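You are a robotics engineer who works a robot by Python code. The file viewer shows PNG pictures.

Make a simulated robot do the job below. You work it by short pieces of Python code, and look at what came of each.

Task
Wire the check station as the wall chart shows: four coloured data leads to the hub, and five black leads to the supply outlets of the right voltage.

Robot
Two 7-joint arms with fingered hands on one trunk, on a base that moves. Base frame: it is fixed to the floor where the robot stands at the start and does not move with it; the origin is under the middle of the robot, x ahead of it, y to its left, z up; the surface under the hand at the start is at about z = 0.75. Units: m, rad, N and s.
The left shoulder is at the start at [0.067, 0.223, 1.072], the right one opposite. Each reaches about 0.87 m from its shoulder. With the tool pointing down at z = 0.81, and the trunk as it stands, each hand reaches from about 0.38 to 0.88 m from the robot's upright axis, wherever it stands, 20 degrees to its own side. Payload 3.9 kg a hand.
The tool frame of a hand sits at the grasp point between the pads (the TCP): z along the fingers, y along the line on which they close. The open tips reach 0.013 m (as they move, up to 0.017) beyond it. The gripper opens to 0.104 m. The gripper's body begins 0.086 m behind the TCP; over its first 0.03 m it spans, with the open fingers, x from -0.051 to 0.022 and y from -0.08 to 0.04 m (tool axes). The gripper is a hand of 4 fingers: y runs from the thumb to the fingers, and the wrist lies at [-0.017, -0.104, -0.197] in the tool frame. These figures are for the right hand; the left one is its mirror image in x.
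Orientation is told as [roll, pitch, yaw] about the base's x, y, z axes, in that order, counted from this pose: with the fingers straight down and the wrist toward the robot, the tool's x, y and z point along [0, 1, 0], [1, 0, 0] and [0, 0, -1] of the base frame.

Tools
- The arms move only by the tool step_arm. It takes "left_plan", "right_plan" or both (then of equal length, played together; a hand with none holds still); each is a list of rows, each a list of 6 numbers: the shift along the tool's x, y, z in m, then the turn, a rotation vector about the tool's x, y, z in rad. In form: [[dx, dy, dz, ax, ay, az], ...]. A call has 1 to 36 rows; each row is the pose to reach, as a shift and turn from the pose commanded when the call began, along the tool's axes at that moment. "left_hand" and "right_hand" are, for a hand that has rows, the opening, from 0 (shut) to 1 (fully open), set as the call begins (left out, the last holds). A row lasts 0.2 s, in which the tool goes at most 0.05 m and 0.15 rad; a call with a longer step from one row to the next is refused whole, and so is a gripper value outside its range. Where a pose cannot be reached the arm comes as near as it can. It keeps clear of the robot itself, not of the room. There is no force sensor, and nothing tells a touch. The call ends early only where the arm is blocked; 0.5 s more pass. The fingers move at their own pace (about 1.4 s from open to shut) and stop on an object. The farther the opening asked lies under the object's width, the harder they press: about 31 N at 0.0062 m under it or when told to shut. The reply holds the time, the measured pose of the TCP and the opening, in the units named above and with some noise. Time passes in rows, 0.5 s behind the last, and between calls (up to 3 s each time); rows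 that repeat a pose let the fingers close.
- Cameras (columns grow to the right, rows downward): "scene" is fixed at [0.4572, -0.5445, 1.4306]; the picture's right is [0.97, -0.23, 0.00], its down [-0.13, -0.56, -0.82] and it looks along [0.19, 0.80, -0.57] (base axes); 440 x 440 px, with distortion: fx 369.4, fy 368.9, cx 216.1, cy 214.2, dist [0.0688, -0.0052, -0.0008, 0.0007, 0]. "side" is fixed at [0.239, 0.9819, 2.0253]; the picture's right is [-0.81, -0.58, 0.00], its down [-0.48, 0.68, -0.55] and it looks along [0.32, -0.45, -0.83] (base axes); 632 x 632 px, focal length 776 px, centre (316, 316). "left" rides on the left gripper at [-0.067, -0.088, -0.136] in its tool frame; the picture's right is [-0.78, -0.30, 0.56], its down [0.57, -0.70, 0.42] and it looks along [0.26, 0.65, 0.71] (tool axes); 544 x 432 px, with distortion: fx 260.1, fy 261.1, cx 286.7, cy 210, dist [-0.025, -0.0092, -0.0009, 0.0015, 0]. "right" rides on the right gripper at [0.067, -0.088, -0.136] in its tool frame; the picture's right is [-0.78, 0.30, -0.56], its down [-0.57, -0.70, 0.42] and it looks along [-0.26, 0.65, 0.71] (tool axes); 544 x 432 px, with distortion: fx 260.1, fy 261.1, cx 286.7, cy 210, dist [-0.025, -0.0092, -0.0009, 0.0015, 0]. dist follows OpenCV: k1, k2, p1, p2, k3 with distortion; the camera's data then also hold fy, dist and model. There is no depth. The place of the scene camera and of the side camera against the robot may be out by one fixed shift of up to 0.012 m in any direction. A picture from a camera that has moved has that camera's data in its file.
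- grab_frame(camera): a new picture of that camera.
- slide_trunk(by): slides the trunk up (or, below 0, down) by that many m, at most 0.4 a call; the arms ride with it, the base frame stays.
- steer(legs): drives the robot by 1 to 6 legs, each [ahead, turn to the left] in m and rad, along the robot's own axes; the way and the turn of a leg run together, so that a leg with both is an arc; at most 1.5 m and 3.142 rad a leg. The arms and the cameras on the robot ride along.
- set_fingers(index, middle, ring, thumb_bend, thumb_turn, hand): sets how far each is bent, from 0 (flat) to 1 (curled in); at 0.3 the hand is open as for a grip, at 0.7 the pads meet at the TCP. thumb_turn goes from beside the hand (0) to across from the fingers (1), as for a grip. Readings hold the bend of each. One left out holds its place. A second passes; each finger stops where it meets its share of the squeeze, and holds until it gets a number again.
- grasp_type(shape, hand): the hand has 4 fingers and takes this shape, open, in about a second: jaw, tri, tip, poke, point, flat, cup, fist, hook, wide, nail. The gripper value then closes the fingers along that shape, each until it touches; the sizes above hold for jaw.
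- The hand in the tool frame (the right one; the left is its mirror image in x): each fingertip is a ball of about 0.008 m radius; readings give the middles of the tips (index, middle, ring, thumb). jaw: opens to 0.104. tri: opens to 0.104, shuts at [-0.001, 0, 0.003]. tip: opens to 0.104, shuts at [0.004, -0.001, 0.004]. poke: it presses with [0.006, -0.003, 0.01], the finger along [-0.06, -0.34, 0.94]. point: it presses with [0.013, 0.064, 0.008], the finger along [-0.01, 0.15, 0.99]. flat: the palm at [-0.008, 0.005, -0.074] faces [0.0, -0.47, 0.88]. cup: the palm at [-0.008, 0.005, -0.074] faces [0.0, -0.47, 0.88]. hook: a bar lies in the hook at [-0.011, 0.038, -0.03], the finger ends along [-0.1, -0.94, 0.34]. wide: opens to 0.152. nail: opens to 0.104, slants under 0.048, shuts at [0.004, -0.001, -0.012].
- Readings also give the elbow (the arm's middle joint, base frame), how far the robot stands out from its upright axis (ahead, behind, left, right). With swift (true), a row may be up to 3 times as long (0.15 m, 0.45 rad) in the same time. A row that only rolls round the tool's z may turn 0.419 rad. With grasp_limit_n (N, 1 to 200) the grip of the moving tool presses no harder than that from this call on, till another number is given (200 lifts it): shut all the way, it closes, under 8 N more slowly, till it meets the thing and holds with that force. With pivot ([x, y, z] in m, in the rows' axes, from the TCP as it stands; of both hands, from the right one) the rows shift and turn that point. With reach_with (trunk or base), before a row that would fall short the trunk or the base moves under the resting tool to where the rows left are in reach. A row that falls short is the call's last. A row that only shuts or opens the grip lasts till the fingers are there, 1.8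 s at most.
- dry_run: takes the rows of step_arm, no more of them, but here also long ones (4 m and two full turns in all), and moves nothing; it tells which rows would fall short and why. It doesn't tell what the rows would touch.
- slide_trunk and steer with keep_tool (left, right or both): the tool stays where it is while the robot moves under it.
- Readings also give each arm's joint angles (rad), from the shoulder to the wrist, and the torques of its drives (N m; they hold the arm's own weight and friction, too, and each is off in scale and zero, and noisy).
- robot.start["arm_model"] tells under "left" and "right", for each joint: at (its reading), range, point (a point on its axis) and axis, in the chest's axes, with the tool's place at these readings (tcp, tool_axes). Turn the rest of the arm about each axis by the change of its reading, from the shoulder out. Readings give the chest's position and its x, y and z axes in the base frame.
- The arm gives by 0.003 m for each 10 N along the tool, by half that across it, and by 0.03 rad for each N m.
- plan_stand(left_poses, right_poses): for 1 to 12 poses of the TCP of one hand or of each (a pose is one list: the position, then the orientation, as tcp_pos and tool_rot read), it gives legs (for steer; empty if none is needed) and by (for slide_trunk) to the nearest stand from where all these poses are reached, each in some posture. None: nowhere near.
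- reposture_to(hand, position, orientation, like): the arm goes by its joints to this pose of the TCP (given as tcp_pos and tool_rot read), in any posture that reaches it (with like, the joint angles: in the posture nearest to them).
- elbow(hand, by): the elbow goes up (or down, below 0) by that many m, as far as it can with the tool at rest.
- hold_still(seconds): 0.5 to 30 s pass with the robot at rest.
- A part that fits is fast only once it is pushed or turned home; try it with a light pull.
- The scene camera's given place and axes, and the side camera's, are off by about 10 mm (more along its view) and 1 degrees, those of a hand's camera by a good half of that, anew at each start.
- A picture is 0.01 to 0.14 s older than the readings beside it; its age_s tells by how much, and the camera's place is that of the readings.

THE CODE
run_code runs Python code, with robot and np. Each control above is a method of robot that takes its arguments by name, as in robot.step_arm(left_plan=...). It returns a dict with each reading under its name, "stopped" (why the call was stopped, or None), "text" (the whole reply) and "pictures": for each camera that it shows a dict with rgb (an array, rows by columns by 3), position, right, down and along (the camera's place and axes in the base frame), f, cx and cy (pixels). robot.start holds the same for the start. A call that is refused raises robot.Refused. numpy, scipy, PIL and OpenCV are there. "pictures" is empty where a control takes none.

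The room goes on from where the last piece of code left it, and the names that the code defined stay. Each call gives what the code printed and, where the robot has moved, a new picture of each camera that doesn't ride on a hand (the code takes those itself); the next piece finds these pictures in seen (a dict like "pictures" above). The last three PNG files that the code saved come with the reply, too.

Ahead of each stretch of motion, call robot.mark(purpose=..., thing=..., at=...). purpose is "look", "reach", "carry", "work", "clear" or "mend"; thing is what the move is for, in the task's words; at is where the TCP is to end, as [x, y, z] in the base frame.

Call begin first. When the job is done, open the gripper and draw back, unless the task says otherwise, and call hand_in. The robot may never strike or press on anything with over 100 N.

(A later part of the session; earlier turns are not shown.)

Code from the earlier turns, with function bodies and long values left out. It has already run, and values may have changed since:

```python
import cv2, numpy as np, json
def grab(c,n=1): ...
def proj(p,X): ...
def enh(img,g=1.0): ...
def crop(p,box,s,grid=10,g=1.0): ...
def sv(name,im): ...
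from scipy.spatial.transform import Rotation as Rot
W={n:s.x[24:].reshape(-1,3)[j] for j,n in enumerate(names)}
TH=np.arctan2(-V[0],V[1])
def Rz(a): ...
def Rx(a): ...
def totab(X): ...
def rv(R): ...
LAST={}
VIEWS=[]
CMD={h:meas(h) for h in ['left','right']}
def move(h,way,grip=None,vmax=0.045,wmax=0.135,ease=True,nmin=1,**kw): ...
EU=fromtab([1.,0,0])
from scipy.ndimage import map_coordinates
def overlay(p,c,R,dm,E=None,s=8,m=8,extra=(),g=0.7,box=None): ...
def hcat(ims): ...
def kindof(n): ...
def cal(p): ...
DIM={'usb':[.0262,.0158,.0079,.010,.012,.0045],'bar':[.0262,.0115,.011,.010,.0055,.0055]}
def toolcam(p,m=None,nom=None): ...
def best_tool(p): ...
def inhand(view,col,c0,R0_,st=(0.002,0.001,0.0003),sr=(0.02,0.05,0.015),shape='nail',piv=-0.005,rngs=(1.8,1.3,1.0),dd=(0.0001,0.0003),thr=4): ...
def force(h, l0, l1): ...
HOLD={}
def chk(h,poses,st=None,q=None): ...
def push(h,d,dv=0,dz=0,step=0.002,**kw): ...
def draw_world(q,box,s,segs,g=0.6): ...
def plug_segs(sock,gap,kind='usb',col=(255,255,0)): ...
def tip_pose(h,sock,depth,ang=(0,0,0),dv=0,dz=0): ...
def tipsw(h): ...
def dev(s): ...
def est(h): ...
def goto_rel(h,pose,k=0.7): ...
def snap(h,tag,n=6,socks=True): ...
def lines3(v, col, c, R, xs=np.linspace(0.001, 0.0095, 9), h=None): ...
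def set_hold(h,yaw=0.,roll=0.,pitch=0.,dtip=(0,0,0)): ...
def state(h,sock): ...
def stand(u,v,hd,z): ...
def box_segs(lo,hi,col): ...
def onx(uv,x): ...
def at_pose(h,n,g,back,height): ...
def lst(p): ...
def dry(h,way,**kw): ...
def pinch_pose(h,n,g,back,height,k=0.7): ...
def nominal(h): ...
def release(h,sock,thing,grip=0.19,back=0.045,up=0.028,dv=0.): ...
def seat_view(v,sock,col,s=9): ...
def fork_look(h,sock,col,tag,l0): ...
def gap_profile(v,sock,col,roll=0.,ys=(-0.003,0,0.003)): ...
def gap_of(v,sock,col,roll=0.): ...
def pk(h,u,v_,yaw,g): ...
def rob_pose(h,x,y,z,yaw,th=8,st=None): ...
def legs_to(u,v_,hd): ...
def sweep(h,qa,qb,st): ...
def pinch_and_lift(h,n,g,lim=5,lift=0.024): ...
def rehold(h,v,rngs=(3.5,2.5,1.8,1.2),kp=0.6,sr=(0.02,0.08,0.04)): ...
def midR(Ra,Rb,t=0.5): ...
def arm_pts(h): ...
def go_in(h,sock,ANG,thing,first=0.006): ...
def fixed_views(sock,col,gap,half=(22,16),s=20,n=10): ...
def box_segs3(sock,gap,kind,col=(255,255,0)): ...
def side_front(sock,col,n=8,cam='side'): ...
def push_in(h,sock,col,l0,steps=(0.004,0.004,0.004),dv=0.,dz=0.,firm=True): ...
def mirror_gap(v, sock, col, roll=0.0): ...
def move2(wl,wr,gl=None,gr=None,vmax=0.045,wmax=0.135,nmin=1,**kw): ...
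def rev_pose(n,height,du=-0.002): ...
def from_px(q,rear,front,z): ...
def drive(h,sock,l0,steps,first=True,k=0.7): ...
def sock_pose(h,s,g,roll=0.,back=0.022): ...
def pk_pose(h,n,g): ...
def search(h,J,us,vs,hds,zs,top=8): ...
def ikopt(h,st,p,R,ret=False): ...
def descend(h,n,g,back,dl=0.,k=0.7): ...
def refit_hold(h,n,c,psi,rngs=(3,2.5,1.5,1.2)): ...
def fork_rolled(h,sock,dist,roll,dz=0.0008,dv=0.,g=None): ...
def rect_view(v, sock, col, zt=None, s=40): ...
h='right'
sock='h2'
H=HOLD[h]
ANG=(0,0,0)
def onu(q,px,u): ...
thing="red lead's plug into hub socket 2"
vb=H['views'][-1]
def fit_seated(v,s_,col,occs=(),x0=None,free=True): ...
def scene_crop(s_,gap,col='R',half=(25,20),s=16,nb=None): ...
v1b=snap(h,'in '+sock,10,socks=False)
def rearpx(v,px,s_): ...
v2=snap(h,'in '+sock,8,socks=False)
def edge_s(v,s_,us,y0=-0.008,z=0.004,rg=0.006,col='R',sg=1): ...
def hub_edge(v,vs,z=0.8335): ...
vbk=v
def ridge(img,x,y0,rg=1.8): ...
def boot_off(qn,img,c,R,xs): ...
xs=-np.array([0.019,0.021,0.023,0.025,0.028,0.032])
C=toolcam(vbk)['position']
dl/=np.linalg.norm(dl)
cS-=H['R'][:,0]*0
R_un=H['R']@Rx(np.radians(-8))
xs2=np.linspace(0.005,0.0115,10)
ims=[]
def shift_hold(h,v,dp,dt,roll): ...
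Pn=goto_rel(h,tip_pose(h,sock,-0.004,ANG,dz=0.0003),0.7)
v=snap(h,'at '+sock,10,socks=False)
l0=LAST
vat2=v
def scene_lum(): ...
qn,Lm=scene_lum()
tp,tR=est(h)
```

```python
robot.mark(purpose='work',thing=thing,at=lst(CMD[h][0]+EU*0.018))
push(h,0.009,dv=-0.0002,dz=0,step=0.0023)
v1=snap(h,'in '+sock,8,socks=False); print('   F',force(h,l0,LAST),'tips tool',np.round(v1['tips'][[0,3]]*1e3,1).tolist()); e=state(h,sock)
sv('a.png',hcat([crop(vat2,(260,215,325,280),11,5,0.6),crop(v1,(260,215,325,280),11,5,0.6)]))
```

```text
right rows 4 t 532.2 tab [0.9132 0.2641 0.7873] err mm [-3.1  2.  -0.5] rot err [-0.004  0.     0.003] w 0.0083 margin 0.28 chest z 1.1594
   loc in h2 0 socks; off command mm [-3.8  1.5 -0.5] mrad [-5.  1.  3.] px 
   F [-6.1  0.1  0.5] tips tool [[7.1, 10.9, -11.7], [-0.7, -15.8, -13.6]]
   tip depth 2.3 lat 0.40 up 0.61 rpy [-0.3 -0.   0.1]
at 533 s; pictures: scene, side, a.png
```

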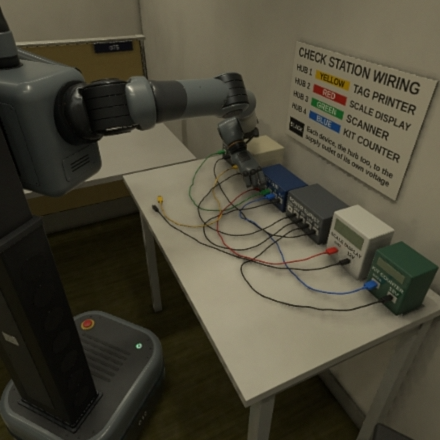

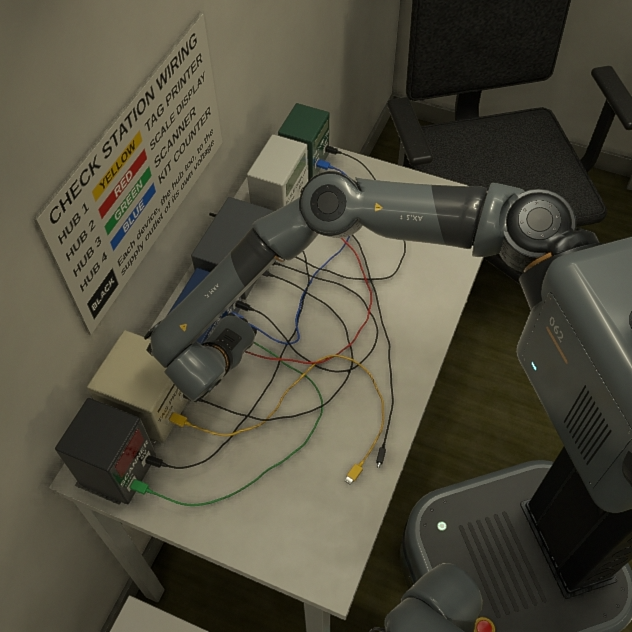

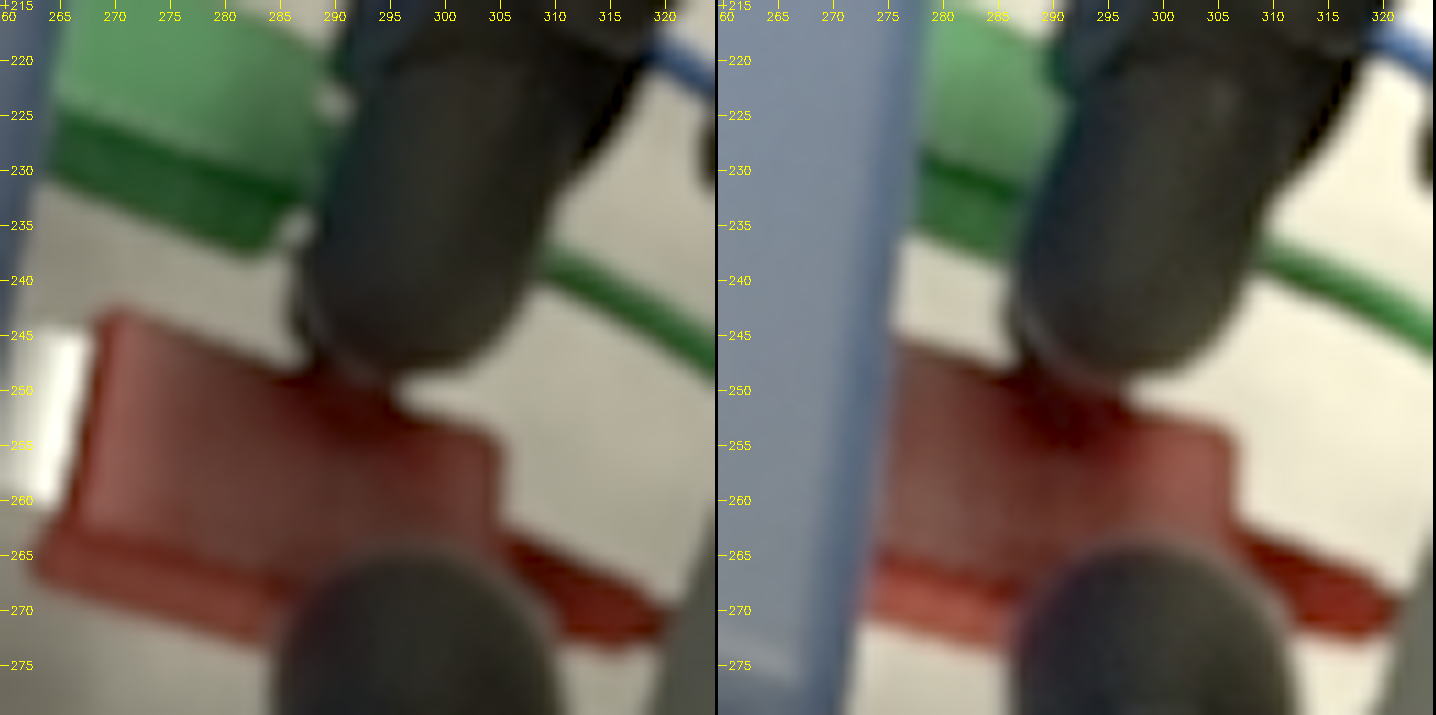

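```python
ref=None
for i,V_ in enumerate(VIEWS):
    t=V_['tag']
    if V_.get('hand') is None: continue
    if t.startswith('at '): ref=V_; print('---',t,V_['hand'],i)
    elif t.startswith('in ') and ref is not None and t[3:]==ref['tag'][3:]:
        try:
            d=totab(best_tool(V_)[0]-best_tool(ref)[0])*1e3; print('   ',i,np.round(d,1),force(V_['hand'],ref['log'],V_['log']),np.round((V_['tips'][[0,3]]-ref['tips'][[0,3]])*1e3,1).tolist())
        except Exception as ex: print(i,ex)
print([(i,x['tag']) for i,x in enumerate(VIEWS) if 'h3' in x['tag']])
```

```text
--- at h4 right 14
    15 [ 5.  -3.   0.5] [-1.6  0.3  1.7] [[0.0, 0.0, 0.0], [0.0, 0.0, 0.0]]
--- at h3 right 36
    37 [ 5.4 -2.4 -0.2] [-3.5  0.2 -0.2] [[0.0, 0.0, 0.0], [-1.0, 0.2, 0.6]]
--- at h3 right 49
    50 [ 9.8 -2.9  0.1] [-2.9 -0.2 -0.5] [[0.0, 0.0, 0.0], [0.0, 1.2, 0.4]]
--- at h3 a right 68
    69 [ 9.  -1.3  0.6] [-1.2  0.3 -0.7] [[0.0, 0.0, 0.0], [0.0, 0.0, 0.0]]
--- at scP right 88
    89 [ 8.3  0.9 -1. ] [-3.9 -0.7  0.2] [[-0.9, -0.5, 0.9], [0.2, 0.8, 1.9]]
    90 [ 9.6 -0.1 -1. ] [-6.2 -1.   0.5] [[-0.9, -0.2, 0.8], [-0.9, 2.0, 0.8]]
    91 [13.1  0.1 -1.3] [-9.8 -1.4 -0.2] [[-0.9, -0.2, 0.8], [-1.4, 2.9, 0.1]]
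    92 [17.   0.1 -0.9] [-9.2 -0.9  0.3] [[-0.9, -0.2, 0.8], [-1.8, 3.1, 0.1]]
--- at kcD left 109
    110 [ 5.7 -1.7 -1.1] [-2.3  0.3 -0.3] [[0.0, 0.0, 0.0], [0.0, 0.0, 0.0]]
    111 [ 8.5 -0.7 -2.6] [-5.1 -0.4  0.3] [[0.0, 0.0, 0.0], [1.5, 1.6, 0.0]]
    112 [10.9 -1.5 -2. ] [-8.1  0.2  0.1] [[0.0, 0.0, 0.0], [2.7, 2.0, 0.0]]
    113 [15.4 -1.2 -1.1] [-7.5 -0.6  0.8] [[0.0, 0.0, 0.0], [2.6, 1.9, -0.3]]
    114 [17.4 -1.5 -1.1] [-11.9  -0.3  -0.3] [[0.0, 0.0, 0.0], [2.6, 1.9, -0.3]]
--- at scD left 129
    130 [7.9 1.9 0.7] [-2.3  0.6  0.2] [[0.4, 0.3, -0.2], [0.0, 0.0, 0.0]]
    131 [9.8 2.4 1.2] [-5.   0.5 -1.1] [[0.7, 0.1, 1.5], [0.4, -0.2, -0.4]]
    132 [12.   3.5  1.7] [-7.   1.  -1.1] [[0.7, 0.1, 1.5], [3.0, 0.7, -0.1]]
    133 [15.7  1.   1.3] [-6.9  2.6 -1.4] [[0.7, 0.1, 1.5], [1.8, 0.6, -0.3]]
    134 [17.1  1.2  2.2] [-10.8   1.4  -3. ] [[0.7, 0.1, 1.5], [1.8, 0.6, -0.3]]
    135 [21.9  2.2  2.2] [-10.6   1.8   0.2] [[0.7, 0.1, 1.5], [6.0, 1.3, -1.2]]
--- at p5 left 142
    143 [ 7.6  0.5 -0.3] [-2.6  0.2 -0.5] [[0.0, 0.0, 0.0], [0.0, 0.0, 0.0]]
    144 [10.9  0.5  0.8] [-4.1  0.5 -0.2] [[0.1, 0.5, 1.2], [1.6, 1.5, 0.3]]
    145 [12.9 -0.  -0.3] [-7.8  0.6 -0.8] [[0.1, 0.5, 1.2], [1.8, 3.4, -0.6]]
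    146 [17.2 -0.2  0.6] [-7.6  0.4 -1.3] [[0.1, 0.5, 1.2], [3.2, 2.0, -0.6]]
    147 [18.  -0.9  0.3] [-10.9   0.3  -1.3] [[0.1, 0.5, 1.2], [3.2, 2.0, -0.6]]
--- at p4 right 154
    155 [ 7.2 -0.1  1.7] [-3.6 -0.  -0.2] [[0.0, 0.0, 0.0], [0.0, 1.0, -0.9]]
    156 [10.4 -0.1  0.3] [-7.   0.9  1.4] [[0.5, 0.6, 1.1], [-0.9, 1.9, 0.1]]
    157 [12.8  0.   0.7] [-10.1   0.5   0.9] [[0.5, 0.6, 1.1], [-2.6, 2.7, -1.8]]
    158 [18.2  0.3  0.8] [-9.2  0.9  1.1] [[0.5, 0.6, 1.1], [-2.6, 2.7, -1.8]]
    159 [17.7  0.3  1.5] [-16.2   0.8  -0.7] [[0.5, 0.6, 1.1], [-4.0, 1.6, -1.4]]
--- at hP right 165
    166 [ 7.7 -1.8 -0.1] [-3.8 -0.5 -0.9] [[0.0, 0.0, 0.0], [-1.0, 0.7, -1.6]]
    167 [10.7 -1.2  0.5] [-5.8 -0.6 -0.3] [[1.1, 1.4, 0.8], [-2.1, 2.2, -1.7]]
    168 [12.5  0.5 -0.9] [-9.9 -1.9 -1. ] [[1.1, 1.4, 0.8], [-3.5, 2.7, -1.8]]
    169 [16.6  0.3  0.3] [-10.   -1.6  -2.2] [[1.1, 1.4, 0.8], [-3.5, 2.7, -1.8]]
    170 [16.8  0.3  1. ] [-17.2  -1.1   0.6] [[1.1, 1.4, 0.8], [-3.5, 2.7, -1.8]]
--- at p3 left 180
    181 [ 6.4 -2.4 -1.6] [-3.1  0.1 -1.2] [[0.0, 0.0, 0.0], [-1.2, -0.3, 1.0]]
    182 [ 9.8 -0.4 -0. ] [-4.8 -0.4 -3. ] [[-0.3, -0.4, 0.4], [0.8, 0.3, 0.3]]
    183 [11.3  0.3 -1.4] [-8.1  0.7 -1.4] [[-0.3, -0.4, 0.4], [1.6, 1.2, -0.8]]
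    184 [12.5  0.4 -1.9] [-13.    0.4  -3.7] [[-0.3, -0.4, 0.4], [1.6, 1.2, -0.8]]
    185 [16.6 -1.6 -0.9] [-11.    0.1  -3.3] [[0.0, 0.6, 0.0], [0.6, 1.7, 0.6]]
    186 [18.4 -1.1  0.9] [-12.9   0.1  -1.2] [[0.0, 0.6, 0.0], [0.6, 1.7, 0.6]]
--- at kcP left 193
    194 [ 7.2  0.9 -0.6] [-3.2  0.1 -0.1] [[0.2, 1.2, -0.4], [1.5, -0.5, -2.1]]
    195 [ 9.8  1.7 -0.8] [-5.6  2.5 -0.6] [[0.3, 0.6, -0.3], [1.9, 1.8, -2.3]]
    196 [12.   1.3 -0.6] [-9.7  2.8 -1.4] [[0.1, 0.9, 0.0], [2.3, 2.9, -2.3]]
    197 [15.9  0.3 -0.9] [-8.6  2.8 -1.2] [[0.1, 0.9, 0.0], [2.3, 2.9, -2.3]]
    198 [18.  -0.4 -1.3] [-12.    1.5  -3.2] [[0.1, 0.9, 0.0], [3.3, 2.3, -1.8]]
    199 [19.8 -0.1 -1.5] [-13.9   1.3  -2.9] [[0.1, 0.9, 0.0], [6.0, 4.7, -1.9]]
--- at sdD left 206
    207 [8.2 0.1 0.2] [-2.7 -0.3 -0.8] [[0.0, 0.0, 0.0], [0.9, 1.4, -1.3]]
    208 [11.   2.   1.7] [-3.8  0.4 -0.9] [[0.0, 0.0, 0.0], [2.9, 2.5, -0.7]]
    209 [12.7  2.4  2.2] [-8.6  3.6 -1.6] [[-0.3, 0.5, 0.8], [3.0, 4.5, -2.1]]
    210 [14.7  1.7  0.5] [-11.3   4.7  -0.7] [[0.3, 0.9, 0.3], [3.5, 4.8, -2.0]]
    211 [19.   2.4  0.9] [-9.8  4.2 -1. ] [[-0.2, 0.1, 0.1], [4.8, 5.0, -3.1]]
    212 [21.1  2.2  0.1] [-12.5   3.4  -2. ] [[0.1, 0.4, 0.7], [7.3, 6.3, -3.2]]
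--- at p2 left 223
    224 [7.9 0.5 0.6] [-2.3 -0.3 -2.6] [[0.0, 0.0, 0.0], [2.3, -0.6, 0.2]]
    225 [11.2  3.2  1.6] [-4.9 -0.9 -3.6] [[0.0, 0.0, 0.0], [1.9, 1.2, -0.8]]
    226 [13.4  2.9  0.1] [-7.   0.4 -5.5] [[0.0, 0.0, 0.0], [3.4, 1.6, -1.7]]
    227 [14.4  3.2 -1.1] [-10.4  -0.1  -5.5] [[0.0, 0.0, 0.0], [3.9, 1.8, -1.3]]
    228 [17.9  2.6 -0.9] [-11.3   0.9  -7. ] [[0.0, -0.3, -0.2], [3.8, 3.6, -2.8]]
    229 [20.1  1.8 -2.2] [-11.1   0.8  -7. ] [[0.3, 0.8, -1.6], [6.6, 4.3, -3.4]]
    230 [21.2  1.1 -2.9] [-11.6   2.3  -2.7] [[0.3, 0.8, -1.6], [5.8, 5.4, -3.8]]
    231 [21.4  1.1 -2.8] [-12.4   1.3  -4.1] [[0.3, 0.8, -1.6], [5.8, 5.4, -3.8]]
--- at prD left 244
    245 [6.6 1.9 0.7] [-1.7  1.9 -4.7] [[0.0, 0.0, 0.0], [0.0, 0.0, 0.0]]
    246 [10.6  0.4  0.6] [-3.8  2.4 -2.8] [[0.8, -0.6, 0.9], [2.6, 2.6, -0.1]]
    247 [12.8  0.5  0.1] [-6.7  2.6 -3.5] [[1.0, 0.8, 1.4], [3.1, 1.6, -0.4]]
    248 [16.3 -0.7  0.2] [-7.   2.7 -5.1] [[1.0, 0.8, 1.4], [1.9, 2.1, 0.6]]
    249 [17.6  0.2  0. ] [-10.    2.   -4.5] [[1.0, 0.8, 1.4], [1.9, 2.1, 0.6]]
    250 [17.9  1.1  0. ] [-11.6   3.   -6.9] [[1.0, 0.8, 1.4], [1.9, 2.1, 0.6]]
--- at sdP left 261
    262 [ 8.  -1.6 -1.1] [-3.  -0.1  0.4] [[0.0, 0.0, 0.0], [0.0, 0.0, 0.0]]
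    263 [10.2 -1.1 -0.1] [-5.2 -1.2 -0.2] [[0.0, 0.0, 0.0], [0.1, 1.1, -0.6]]
    264 [13.3 -0.1 -0.5] [-7.4 -1.1  0.4] [[0.6, -1.0, -0.8], [3.0, 0.6, -1.6]]
    265 [17.2  1.2 -0.4] [-6.6 -0.1  0.5] [[0.5, -0.4, -1.1], [2.6, 3.0, -2.8]]
    266 [19.4  0.8 -1.5] [-11.    0.1   0.7] [[0.5, -0.4, -1.1], [3.4, 3.6, -2.5]]
    267 [20.6  0.  -0.7] [-12.7   1.1  -0.3] [[0.1, 0.6, -1.0], [3.5, 3.6, -3.2]]
--- at prP right 274
    275 [ 8.8 -0.1  1.7] [-3.8  0.5  1.4] [[0.0, 0.0, 0.0], [-0.1, -0.5, -1.3]]
    276 [11.5 -0.5  0.1] [-5.8 -0.   1.9] [[0.0, 0.0, 0.0], [-2.2, 1.1, -1.3]]
    277 [14.  -0.1  0.6] [-10.2  -0.9   1.3] [[0.0, 0.0, 0.0], [-3.3, 1.8, -1.5]]
    278 [18.9 -0.5  0.9] [-8.7 -0.2  1. ] [[0.3, -0.8, -0.4], [-4.3, 1.5, -1.5]]
    279 [19.8  0.5  1.3] [-12.2  -0.4   0.7] [[-0.1, -0.9, -0.6], [-2.4, 2.4, -0.8]]
    280 [19.8  0.8  1.3] [-15.9  -0.8   2. ] [[-0.1, -0.9, -0.6], [-2.4, 2.4, -0.8]]
--- at h2 right 287
    288 [ 8.7 -0.8 -0.4] [-3.2 -0.2 -0.1] [[0.0, 0.0, 0.0], [0.0, 0.0, 0.0]]
    289 [ 8.7 -0.8 -0.4] [-3.2 -0.2 -0.1] [[0.0, 0.0, 0.0], [0.0, 0.0, 0.0]]
    290 [ 9.5 -1.1  0.1] [-6.8 -0.5  1. ] [[0.0, 0.0, 0.0], [-0.4, 0.3, -0.3]]
--- at h2 right 293
    294 [ 7.4 -0.1  0.1] [-6.1  0.1  0.5] [[0.0, 0.0, 0.0], [-0.9, -0.3, -0.4]]
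[(35, 'pre h3'), (36, 'at h3'), (37, 'in h3'), (38, 'in2 h3'), (39, 'back h3'), (49, 'at h3'), (50, 'in h3'), (51, 'in2 h3'), (52, 'in3 h3'), (53, 'out h3'), (67, 'pre h3 a'), (68, 'at h3 a'), (69, 'in h3 a'), (70, 'in h3 b'), (71, 'in h3 c'), (72, 'in h3 d'), (73, 'in h3 e'), (74, 'in h3 f'), (75, 'fork h3'), (76, 'fork h3 b'), (77, 'fork h3 c'), (78, 'fork h3 d'), (79, 'fork h3 e'), (80, 'fork h3 e'), (81, 'home h3'), (82, 'after h3')]
at 533 s; pictures: none, as the robot has not moved
```

```python
v1=snap(h,'in '+sock,20,socks=False)
def img_line(v,p0,p1,n=12,rg=2.5,ch='G',sg=1):
    p0,p1=np.array(p0,float),np.array(p1,float); t=(p1-p0)/np.linalg.norm(p1-p0); nn=np.array([-t[1],t[0]]); I=v['flt'][...,1] if ch=='G' else v['flt'].mean(2); ss=np.arange(-rg,rg,0.02); P=[]
    for a in np.linspace(p0,p1,n):
        X=a+ss[:,None]*nn; g=sg*(map_coordinates(I,(X+0.6*nn).T[::-1],order=3)-map_coordinates(I,(X-0.6*nn).T[::-1],order=3)); P.append(X[g.argmax()])
    return np.array(P)
for vv,(xa,xb) in ((vat2,(277,284)),(v1,(277.5,284))):
    A=np.vstack([img_line(vv,(xa,245.3),(xb,247.3),8,sg=-1),img_line(vv,(299,252),(303,253.2),5,sg=-1)]); k=np.polyfit(A[:,0]-290,A[:,1],1); print('top edge',np.round(k,3),np.round(A[:,1]-np.polyval(k,A[:,0]-290),2))
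    B=img_line(vv,(275,270.5),(282,272.6),8,sg=1); k=np.polyfit(B[:,0]-279,B[:,1],1); print('low edge',np.round(k,3))
    M=img_line(vv,(276,265.5),(283,267.3),8,sg=-1,rg=2); k=np.polyfit(M[:,0]-279,M[:,1],1); print('mid edge',np.round(k,3))
    Cc=img_line(vv,(306,255.5),(306,260),6,sg=-1); k=np.polyfit(Cc[:,1]-258,Cc[:,0],1); print('rear edge',np.round(k,3))
    print([np.round((img_line(vv,(x,263+(x-307)*0.33),(x+1,263.33+(x-307)*0.33),2,sg=-1).mean(0)[1]+img_line(vv,(x,272.5),(x+1,272.6),2,sg=1).mean(0)[1])/2,2) for x in (313,315,317)])
qn2,Lm2=scene_lum(); tp,tR=est(h); print('boot',boot_off(qn2,Lm2,tp+tR@H['c'],tR@H['R'],xs))
print('red edge',edge_s(v1,sock,[-0.017,-0.018,-0.019,-0.020,-0.031,-0.032,-0.033],y0=-0.0075,rg=0.003),'green',edge_s(v1,'h3',[-0.018,-0.019,-0.021],y0=-0.006,rg=0.003), 'rear',rearpx(v1,(306.7,254),sock),rearpx(vat2,(305,254),sock))
sv('a.png',hcat([crop(vat2,(265,240,325,280),13,5,0.8),crop(v1,(265,240,325,280),13,5,0.8)]))
sv('b.png',np.vstack([crop(qn,(240,178,275,198),34,5,0.6),crop(qn2,(240,178,275,198),34,5,0.6)]))
```

```text
loc in h2 0 socks; off command mm [-3.8  1.5 -0.5] mrad [-5.  1.  3.] px 
top edge [  0.327 248.803] [-0.18 -0.05  0.01 -0.09  0.03  0.12  0.01  0.23  0.05 -0.02 -0.01 -0.05 -0.04]
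low edge [  0.297 272.724]
mid edge [  0.266 265.121]
rear edge [-4.1000e-02  3.0547e+02]
[np.float64(269.62), np.float64(270.19), np.float64(270.43)]
top edge [  0.287 248.721] [ 0.02 -0.03 -0.11 -0.05  0.01 -0.07  0.01  0.24  0.14 -0.02 -0.   -0.03 -0.1 ]
low edge [  0.274 272.762]
mid edge [2.34000e-01 2.65431e+02]
rear edge [-1.50000e-02  3.06966e+02]
[np.float64(268.44), np.float64(269.07), np.float64(269.56)]
boot [(-19, np.float64(-1.0), 18), (-21, np.float64(-0.9), 18), (-23, np.float64(-0.7), 19), (-25, np.float64(-0.6), 21), (-28, np.float64(-0.3), 23), (-32, np.float64(0.1), 22)]
red edge [(-17.0, np.float64(-7.7), 31), (-18.0, np.float64(-7.65), 29), (-19.0, np.float64(-7.55), 27), (-20.0, np.float64(-7.75), 16), (-31.0, np.float64(-8.6), 31), (-32.0, np.float64(-8.65), 32), (-33.0, np.float64(-8.8), 31)] green [(-18.0, np.float64(-7.05), 19), (-19.0, np.float64(-6.85), 19), (-21.0, np.float64(-7.4), 17)] rear [-35.6  -8.5   4. ] [-41.6  -7.7   4. ]
at 533 s; pictures: a.png, b.png
```

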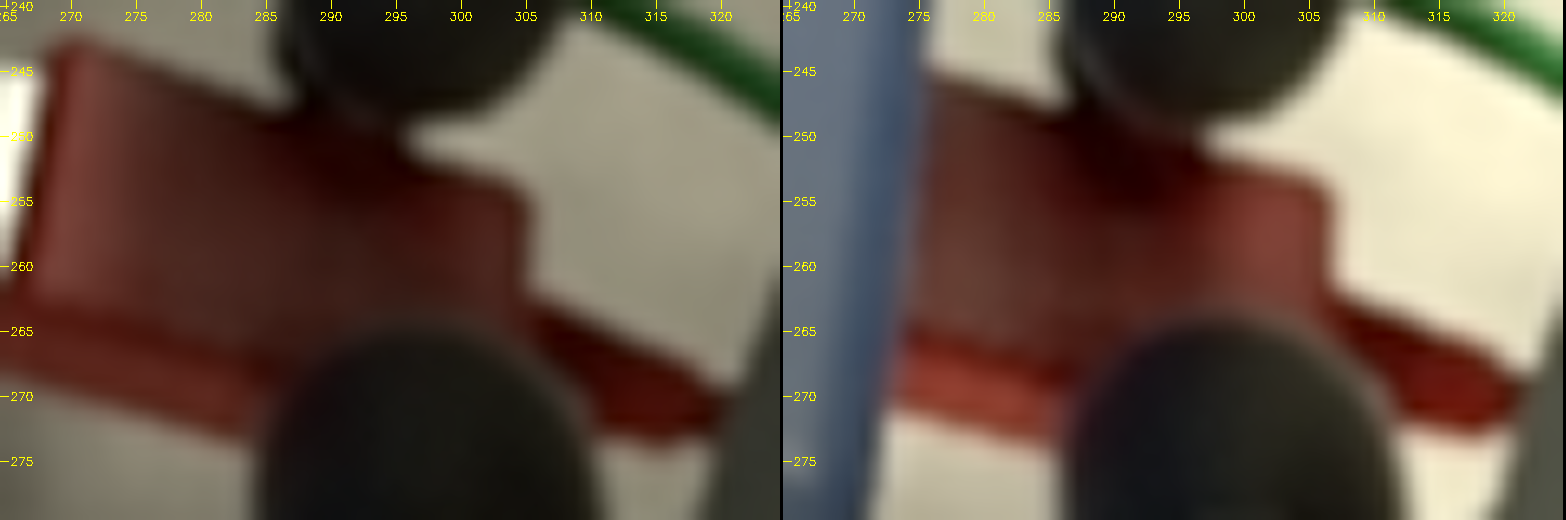

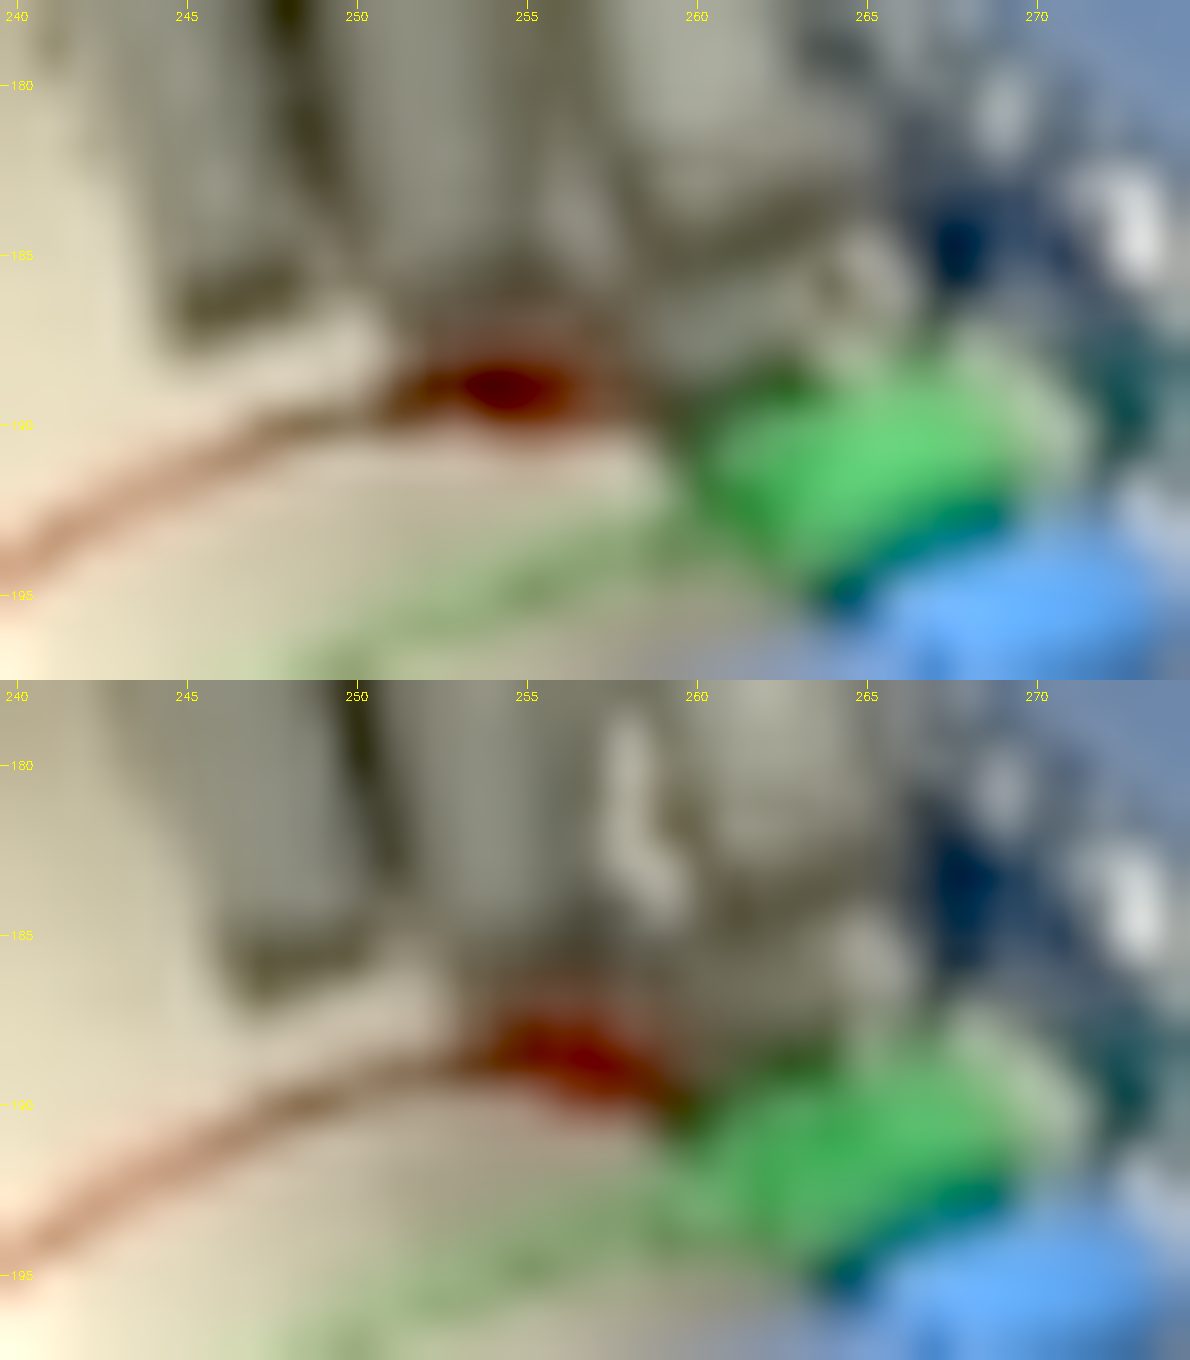

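```python
for vv in (v1b,v2,vat2,v1):
    tp,tR=best_tool(vv); c=tp+tR@H['c']; R=tR@H['R']; e_=totab(c+R[:,0]*0.0234-W[sock]); he=np.mean([x[1] for x in hub_edge(vv,[0.19,0.2,0.21,0.22,0.23,0.24])])
    cam=totab(cal(vv)['position'])
    print(vv['tag'],np.round(e_*1e3,2),np.round(np.degrees(Rot.from_matrix(Rz(-TH)@R).as_euler('xyz')),1),'hub edge',round(he*1e3,2),np.round(cam,4))
for i in (68,69,70,71,72,73,74):
    V_=VIEWS[i]; print(V_['tag'],np.round(totab(best_tool(V_)[0]-best_tool(VIEWS[68])[0])*1e3,1),force('right',VIEWS[68]['log'],V_['log']),np.round(V_['tips'][[0,3]]*1e3,1).tolist(),np.round(totab(best_tool(V_)[0]+V_['tips'][[0,3]]@best_tool(V_)[1].T-W['h3'])*1e3,1).tolist())
print(np.round((tipsw(h)-totab(W[sock]))*1e3,1).tolist())
sv('a.png',np.vstack([hcat([crop(VIEWS[i],(240,215,330,285),5,10,0.6) for i in (67,68,69,70)]),hcat([crop(VIEWS[i],(240,215,330,285),5,10,0.6) for i in (71,72,73,74)])]))
```

```text
in h2 [ 0.7  -1.53 -3.35] [-5.2  1.  -2.5] hub edge 940.57 [0.9752 0.382  0.9043]
in h2 [ 1.51 -1.81 -2.83] [-5.2  1.  -2.4] hub edge 940.52 [0.9761 0.3816 0.9049]
at h2 [-5.11  0.47  0.59] [-0.3 -0.2  0. ] hub edge 940.57 [0.962  0.3747 0.9185]
in h2 [2.31 0.4  0.61] [-0.3 -0.   0.1] hub edge 939.05 [0.9695 0.3747 0.9184]
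at h3 a [0. 0. 0.] [0. 0. 0.] [[7.3, 9.9, -11.4], [-0.4, -16.5, -13.1]] [[-35.5, -10.1, 9.9], [-37.2, 16.6, 3.3]]
in h3 a [ 9.  -1.3  0.6] [-1.2  0.3 -0.7] [[7.3, 9.9, -11.4], [-0.4, -16.5, -13.1]] [[-26.4, -11.4, 10.5], [-28.4, 15.2, 3.9]]
in h3 b [ 9.  -1.5  0.7] [-1.1  0.4 -0.1] [[7.6, 10.9, -10.8], [0.2, -15.5, -13.3]] [[-26.2, -12.7, 10.4], [-28.1, 14.1, 4.6]]
in h3 c [10.9 -1.5  1.4] [-5.2  0.1  0.4] [[7.6, 10.9, -10.8], [-0.9, -15.8, -12.3]] [[-24.3, -12.8, 11.1], [-27.0, 14.2, 4.0]]
in h3 d [12.  -1.5  1.2] [-10.    0.1   1.7] [[7.6, 10.9, -10.8], [-1.9, -15.1, -13.7]] [[-23.3, -12.7, 10.9], [-27.3, 14.2, 5.1]]
in h3 e [15.1 -1.3  0.8] [-14.9   0.2  -0.2] [[7.6, 10.9, -10.8], [-3.3, -15.0, -14.0]] [[-20.0, -12.6, 10.5], [-25.5, 14.5, 4.7]]
in h3 f [18.8 -1.   0.9] [-15.   -0.1   1.3] [[9.0, 10.7, -10.1], [-3.2, -14.8, -12.4]] [[-14.9, -12.4, 10.1], [-21.6, 14.3, 3.3]]
[[-25.2, -11.6, 12.2], [-28.6, 15.6, 7.0]]
at 533 s; pictures: a.png
```

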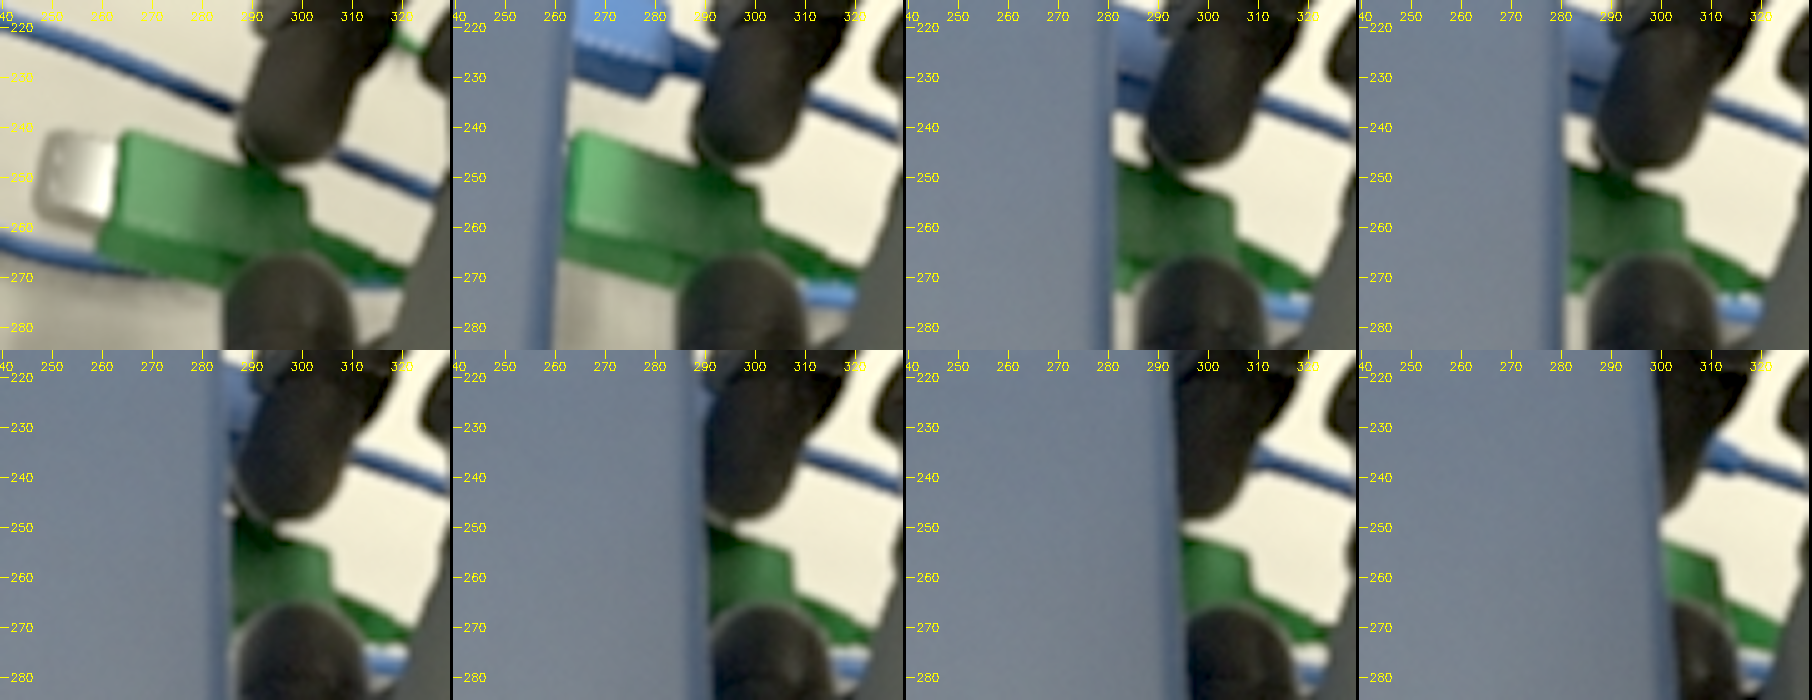

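```python
def prof3(v,c,R,xs,chan):
    q=cal(v); ys=np.arange(-0.013,0.022,0.00005); F=v['flt']; out=[]
    for k in range(3): out.append(np.mean([map_coordinates(F[...,k],proj(q,c+R[:,0]*x+R[:,2]*0.004+R[:,1]*ys[:,None]).T[::-1],order=3) for x in xs],0))
    d=R.T@(q['position']-c); yb=0.00805+(d[1]-0.00805)*0.008/(d[2]+0.004); return ys,np.array(out),yb,np.degrees(np.arctan2(d[1],d[2]))
def plot_prof(rows,Wd=1400,Hh=260):
    ims=[]
    for (ys,P,yb,a),t in rows:
        im=np.full((Hh,Wd,3),255,np.uint8); X=lambda y:((y+0.013)/0.035*Wd).astype(int) if hasattr(y,'shape') and y.shape else int((y+0.013)/0.035*Wd)
        for k,colr in enumerate(((255,0,0),(0,160,0),(0,0,255))): cv2.polylines(im,[np.c_[X(ys),Hh-10-P[k]/P.max()*(Hh-30)].astype(np.int32)],False,colr,1)
        for y in (-0.00805,0.00805,yb): cv2.line(im,(X(y),0),(X(y),Hh),(0,0,0),1)
        for y in range(-13,22): cv2.line(im,(X(y*0.001),Hh-8),(X(y*0.001),Hh),(0,0,0),1)
        cv2.putText(im,'%s view %.1f yb %.2f'%(t,a,yb*1e3),(400,18),0,0.6,(0,0,0),1); ims.append(im)
    return np.vstack(ims)
rows=[]
for vv in (vbk,vat2):
    tp,tR=best_tool(vv); c=tp+tR@H['c']; R=tR@H['R']; rows.append((prof3(vv,c,R,np.linspace(0.004,0.010,7),0),'red '+vv['tag']))
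    rows.append((prof3(vv,W['h3']-EU*0.0143,Rz(TH),np.linspace(-0.008,-0.003,7),0),'green '+vv['tag']))
vv=VIEWS[68]; rows.append((prof3(vv,W['h4']-EU*0.0143,Rz(TH),np.linspace(-0.009,-0.005,7),0),'blue'))
sv('a.png',plot_prof(rows))
for (ys,P,yb,a),t in rows:
    Lg=P.mean(0); g=np.gradient(Lg); pick=lambda y0,sg,rg=0.003: ys[np.argmax(np.where(abs(ys-y0)<rg,sg*g,-9))]*1e3
    e1,e2,e3=pick(-0.0075,-1),pick(0.008,-1),pick(yb,1); print(t,'view %.1f'%a,np.round([e1+8.05,e2-8.05,e3-yb*1e3],2),'top %.2f side %.2f total %.2f'%(e2-e1-16.1,e3-e2-(yb*1e3-8.05),e3-e1-yb*1e3-8.05))
```

```text
red back h2 view 39.9 [ 0.4  0.3 -0.3] top -0.10 side -0.60 total -0.70
green back h2 view 51.5 [1.75 1.35 0.86] top -0.40 side -0.49 total -0.89
red at h2 view 39.9 [ 0.4   0.25 -0.3 ] top -0.15 side -0.55 total -0.70
green at h2 view 47.3 [1.2  0.45 0.33] top -0.75 side -0.12 total -0.87
blue view 49.8 [ 0.1  -0.55 -0.96] top -0.65 side -0.41 total -1.06
at 533 s; pictures: a.png
```

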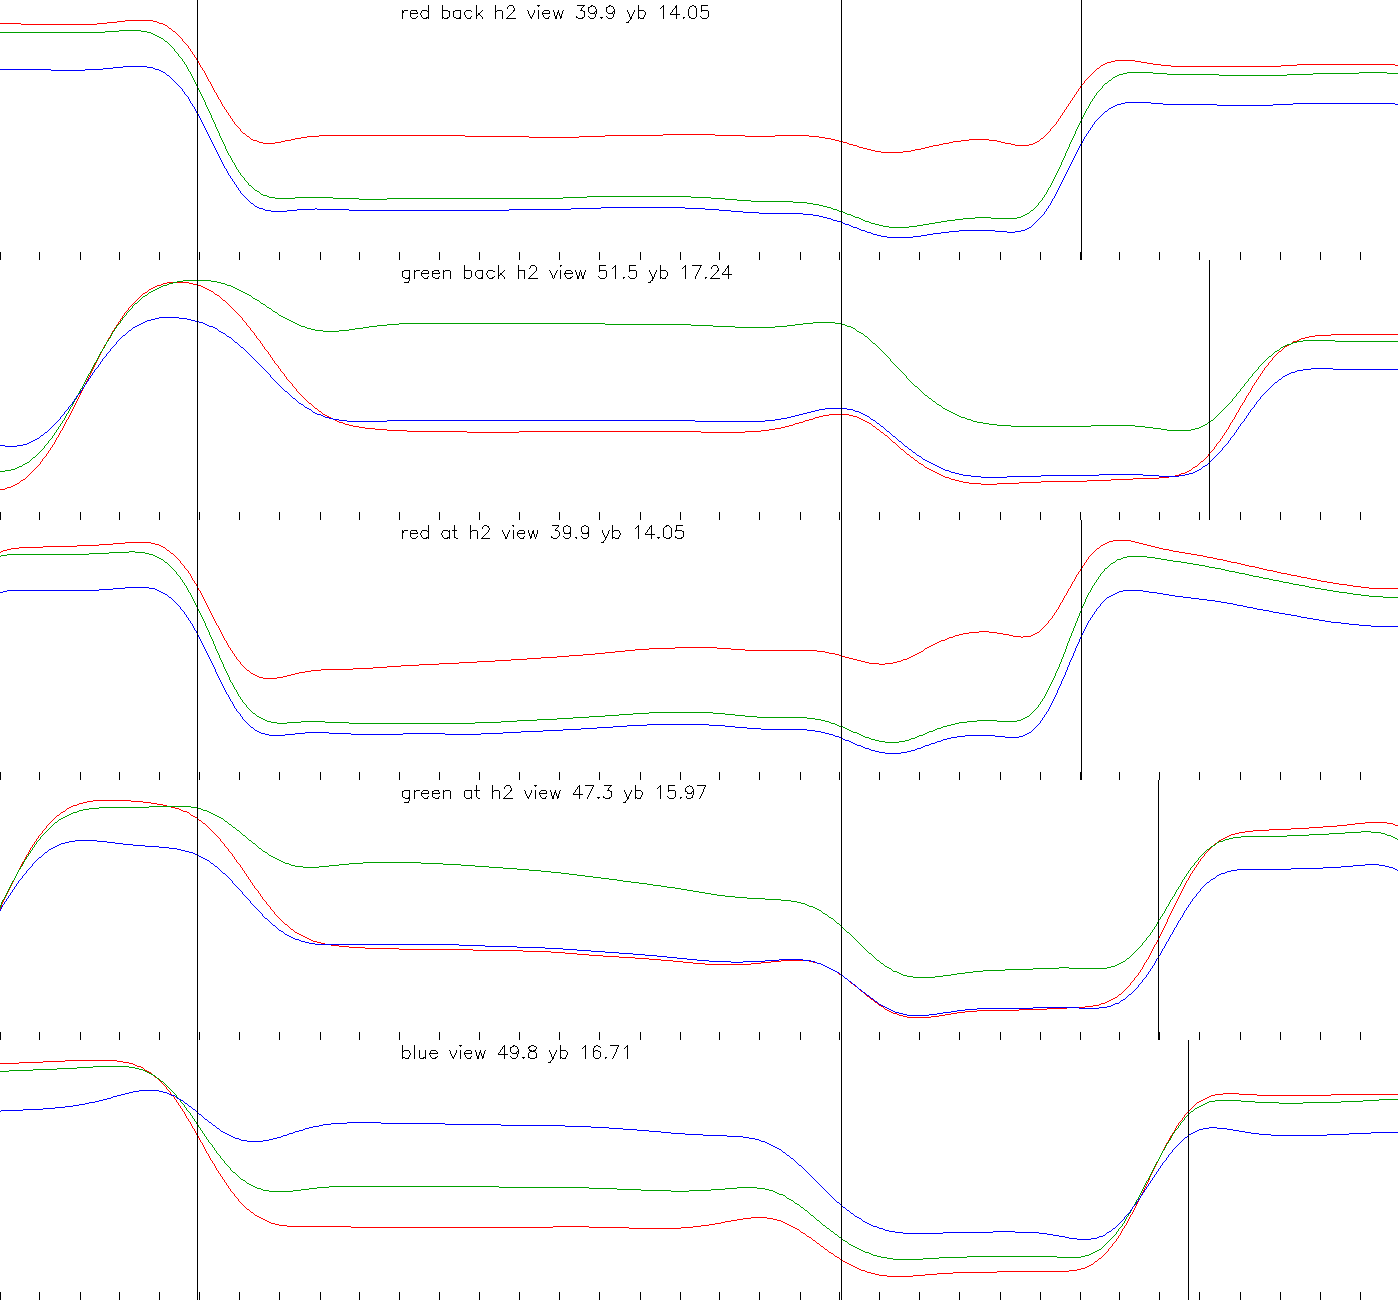

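```python
def cross_edge(q,F,c,R,x0,z,ys,sg,rg=0.002):
    xs_=x0+np.arange(-rg,rg,0.00002); out=[]
    for y in ys:
        X=c+R[:,1]*y+R[:,2]*z+R[:,0]*xs_[:,None]; e_=R[:,0]*0.0004
        g=sg*(map_coordinates(F,proj(q,X+e_).T[::-1],order=3)-map_coordinates(F,proj(q,X-e_).T[::-1],order=3)); out.append(xs_[g.argmax()])
    k=np.polyfit(ys,out,1); return round((k[1]+k[0]*np.mean(ys))*1e3,2),round(-np.degrees(k[0]),1),round(np.std(out-np.polyval(k,ys))*1e3,2)
vlift=[x for x in VIEWS if x['tag']=='lift Rl'][-1]
def cross_all(vv,c,R):
    tc=toolcam(vv); F=vv['flt']; G=F[...,1]; Rd=np.log(F[...,0]+5)-np.log(F[...,1]+5)
    print(vv['tag'],'front G',cross_edge(tc,G,c,R,0.0133,0.004,np.linspace(-0.004,0.005,14),1),'front col',cross_edge(tc,Rd,c,R,0.0133,0.004,np.linspace(-0.006,0.006,14),-1),
      'rear',cross_edge(tc,G,c,R,-0.0133,0.004,np.linspace(-0.0062,-0.002,8),-1),'tip',cross_edge(tc,G,c,R,0.0234,0.0,np.linspace(-0.004,0.004,12),1))
cross_all(H['ref'],H['cT'],H['RT'])
for vv in (vbk,vat2): cross_all(vv,H['c'],H['R'])
print(hub_edge(v1,[0.19,0.2,0.21,0.22,0.23,0.24,0.25])); print(hub_edge(v2,[0.19,0.2,0.21,0.22,0.23,0.24,0.25])); print(hub_edge(vat2,[0.19,0.2,0.21,0.22,0.23,0.24,0.25]));print(hub_edge(vbk,[0.19,0.2,0.21,0.22,0.23,0.24,0.25]))
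def rect_plug(vv,c,R,s=22,z=0.004):
    tc=toolcam(vv); gx=np.arange(0.028,-0.026,-0.001/s); gy=np.arange(-0.012,0.017,0.001/s)
    X=c+R[:,2]*z+R[:,0]*gx[None,:,None]+R[:,1]*gy[:,None,None]; uv=proj(tc,X.reshape(-1,3)).reshape(len(gy),len(gx),2).astype(np.float32)
    im=enh(cv2.remap(vv['flt'].astype(np.float32),uv[...,0],uv[...,1],cv2.INTER_CUBIC),0.7).copy()
    for x in (23.4,13.3,-13.3): cv2.line(im,(int((28-x)*s),0),(int((28-x)*s),im.shape[0]),(0,0,255),1)
    for y in (-8.05,0,8.05): cv2.line(im,(0,int((12+y)*s)),(im.shape[1],int((12+y)*s)),(0,0,255),1)
    return im
sv('a.png',np.vstack([rect_plug(H['ref'],H['cT'],H['RT']),rect_plug(vbk,H['c'],H['R'])]))
```

```text
pinch Rl front G (np.float64(14.24), np.float64(-0.9), np.float64(0.07)) front col (np.float64(13.89), np.float64(-1.4), np.float64(0.09)) rear (np.float64(-12.99), np.float64(1.0), np.float64(0.04)) tip (np.float64(23.49), np.float64(-1.6), np.float64(0.12))
back h2 front G (np.float64(14.5), np.float64(-1.8), np.float64(0.05)) front col (np.float64(13.92), np.float64(-2.0), np.float64(0.07)) rear (np.float64(-13.21), np.float64(-3.9), np.float64(0.02)) tip (np.float64(23.32), np.float64(-3.2), np.float64(0.04))
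at h2 front G (np.float64(14.51), np.float64(-2.2), np.float64(0.05)) front col (np.float64(13.92), np.float64(-1.8), np.float64(0.07)) rear (np.float64(-13.2), np.float64(-3.6), np.float64(0.03)) tip (np.float64(21.4), np.float64(0.0), np.float64(0.01))
[(0.19, np.float64(0.934), 7), (0.2, np.float64(0.9415), 28), (0.21, np.float64(0.9414), 29), (0.22, np.float64(0.9414), 33), (0.23, np.float64(0.9414), 32), (0.24, np.float64(0.9346), 1), (0.25, np.float64(0.9413), 44)]
[(0.19, np.float64(0.9352), 38), (0.2, np.float64(0.9424), 8), (0.21, np.float64(0.9395), 34), (0.22, np.float64(0.9421), 33), (0.23, np.float64(0.9419), 33), (0.24, np.float64(0.942), 38), (0.25, np.float64(0.9356), 25)]
[(0.19, np.float64(0.9388), 2), (0.2, np.float64(0.9407), 23), (0.21, np.float64(0.9408), 28), (0.22, np.float64(0.9408), 31), (0.23, np.float64(0.9408), 32), (0.24, np.float64(0.9415), 4), (0.25, np.float64(0.9408), 52)]
[(0.19, np.float64(0.9411), 15), (0.2, np.float64(0.9362), 3), (0.21, np.float64(0.9409), 12), (0.22, np.float64(0.9409), 19), (0.23, np.float64(0.941), 24), (0.24, np.float64(0.9409), 21), (0.25, np.float64(0.9413), 9)]
at 533 s; pictures: a.png
```

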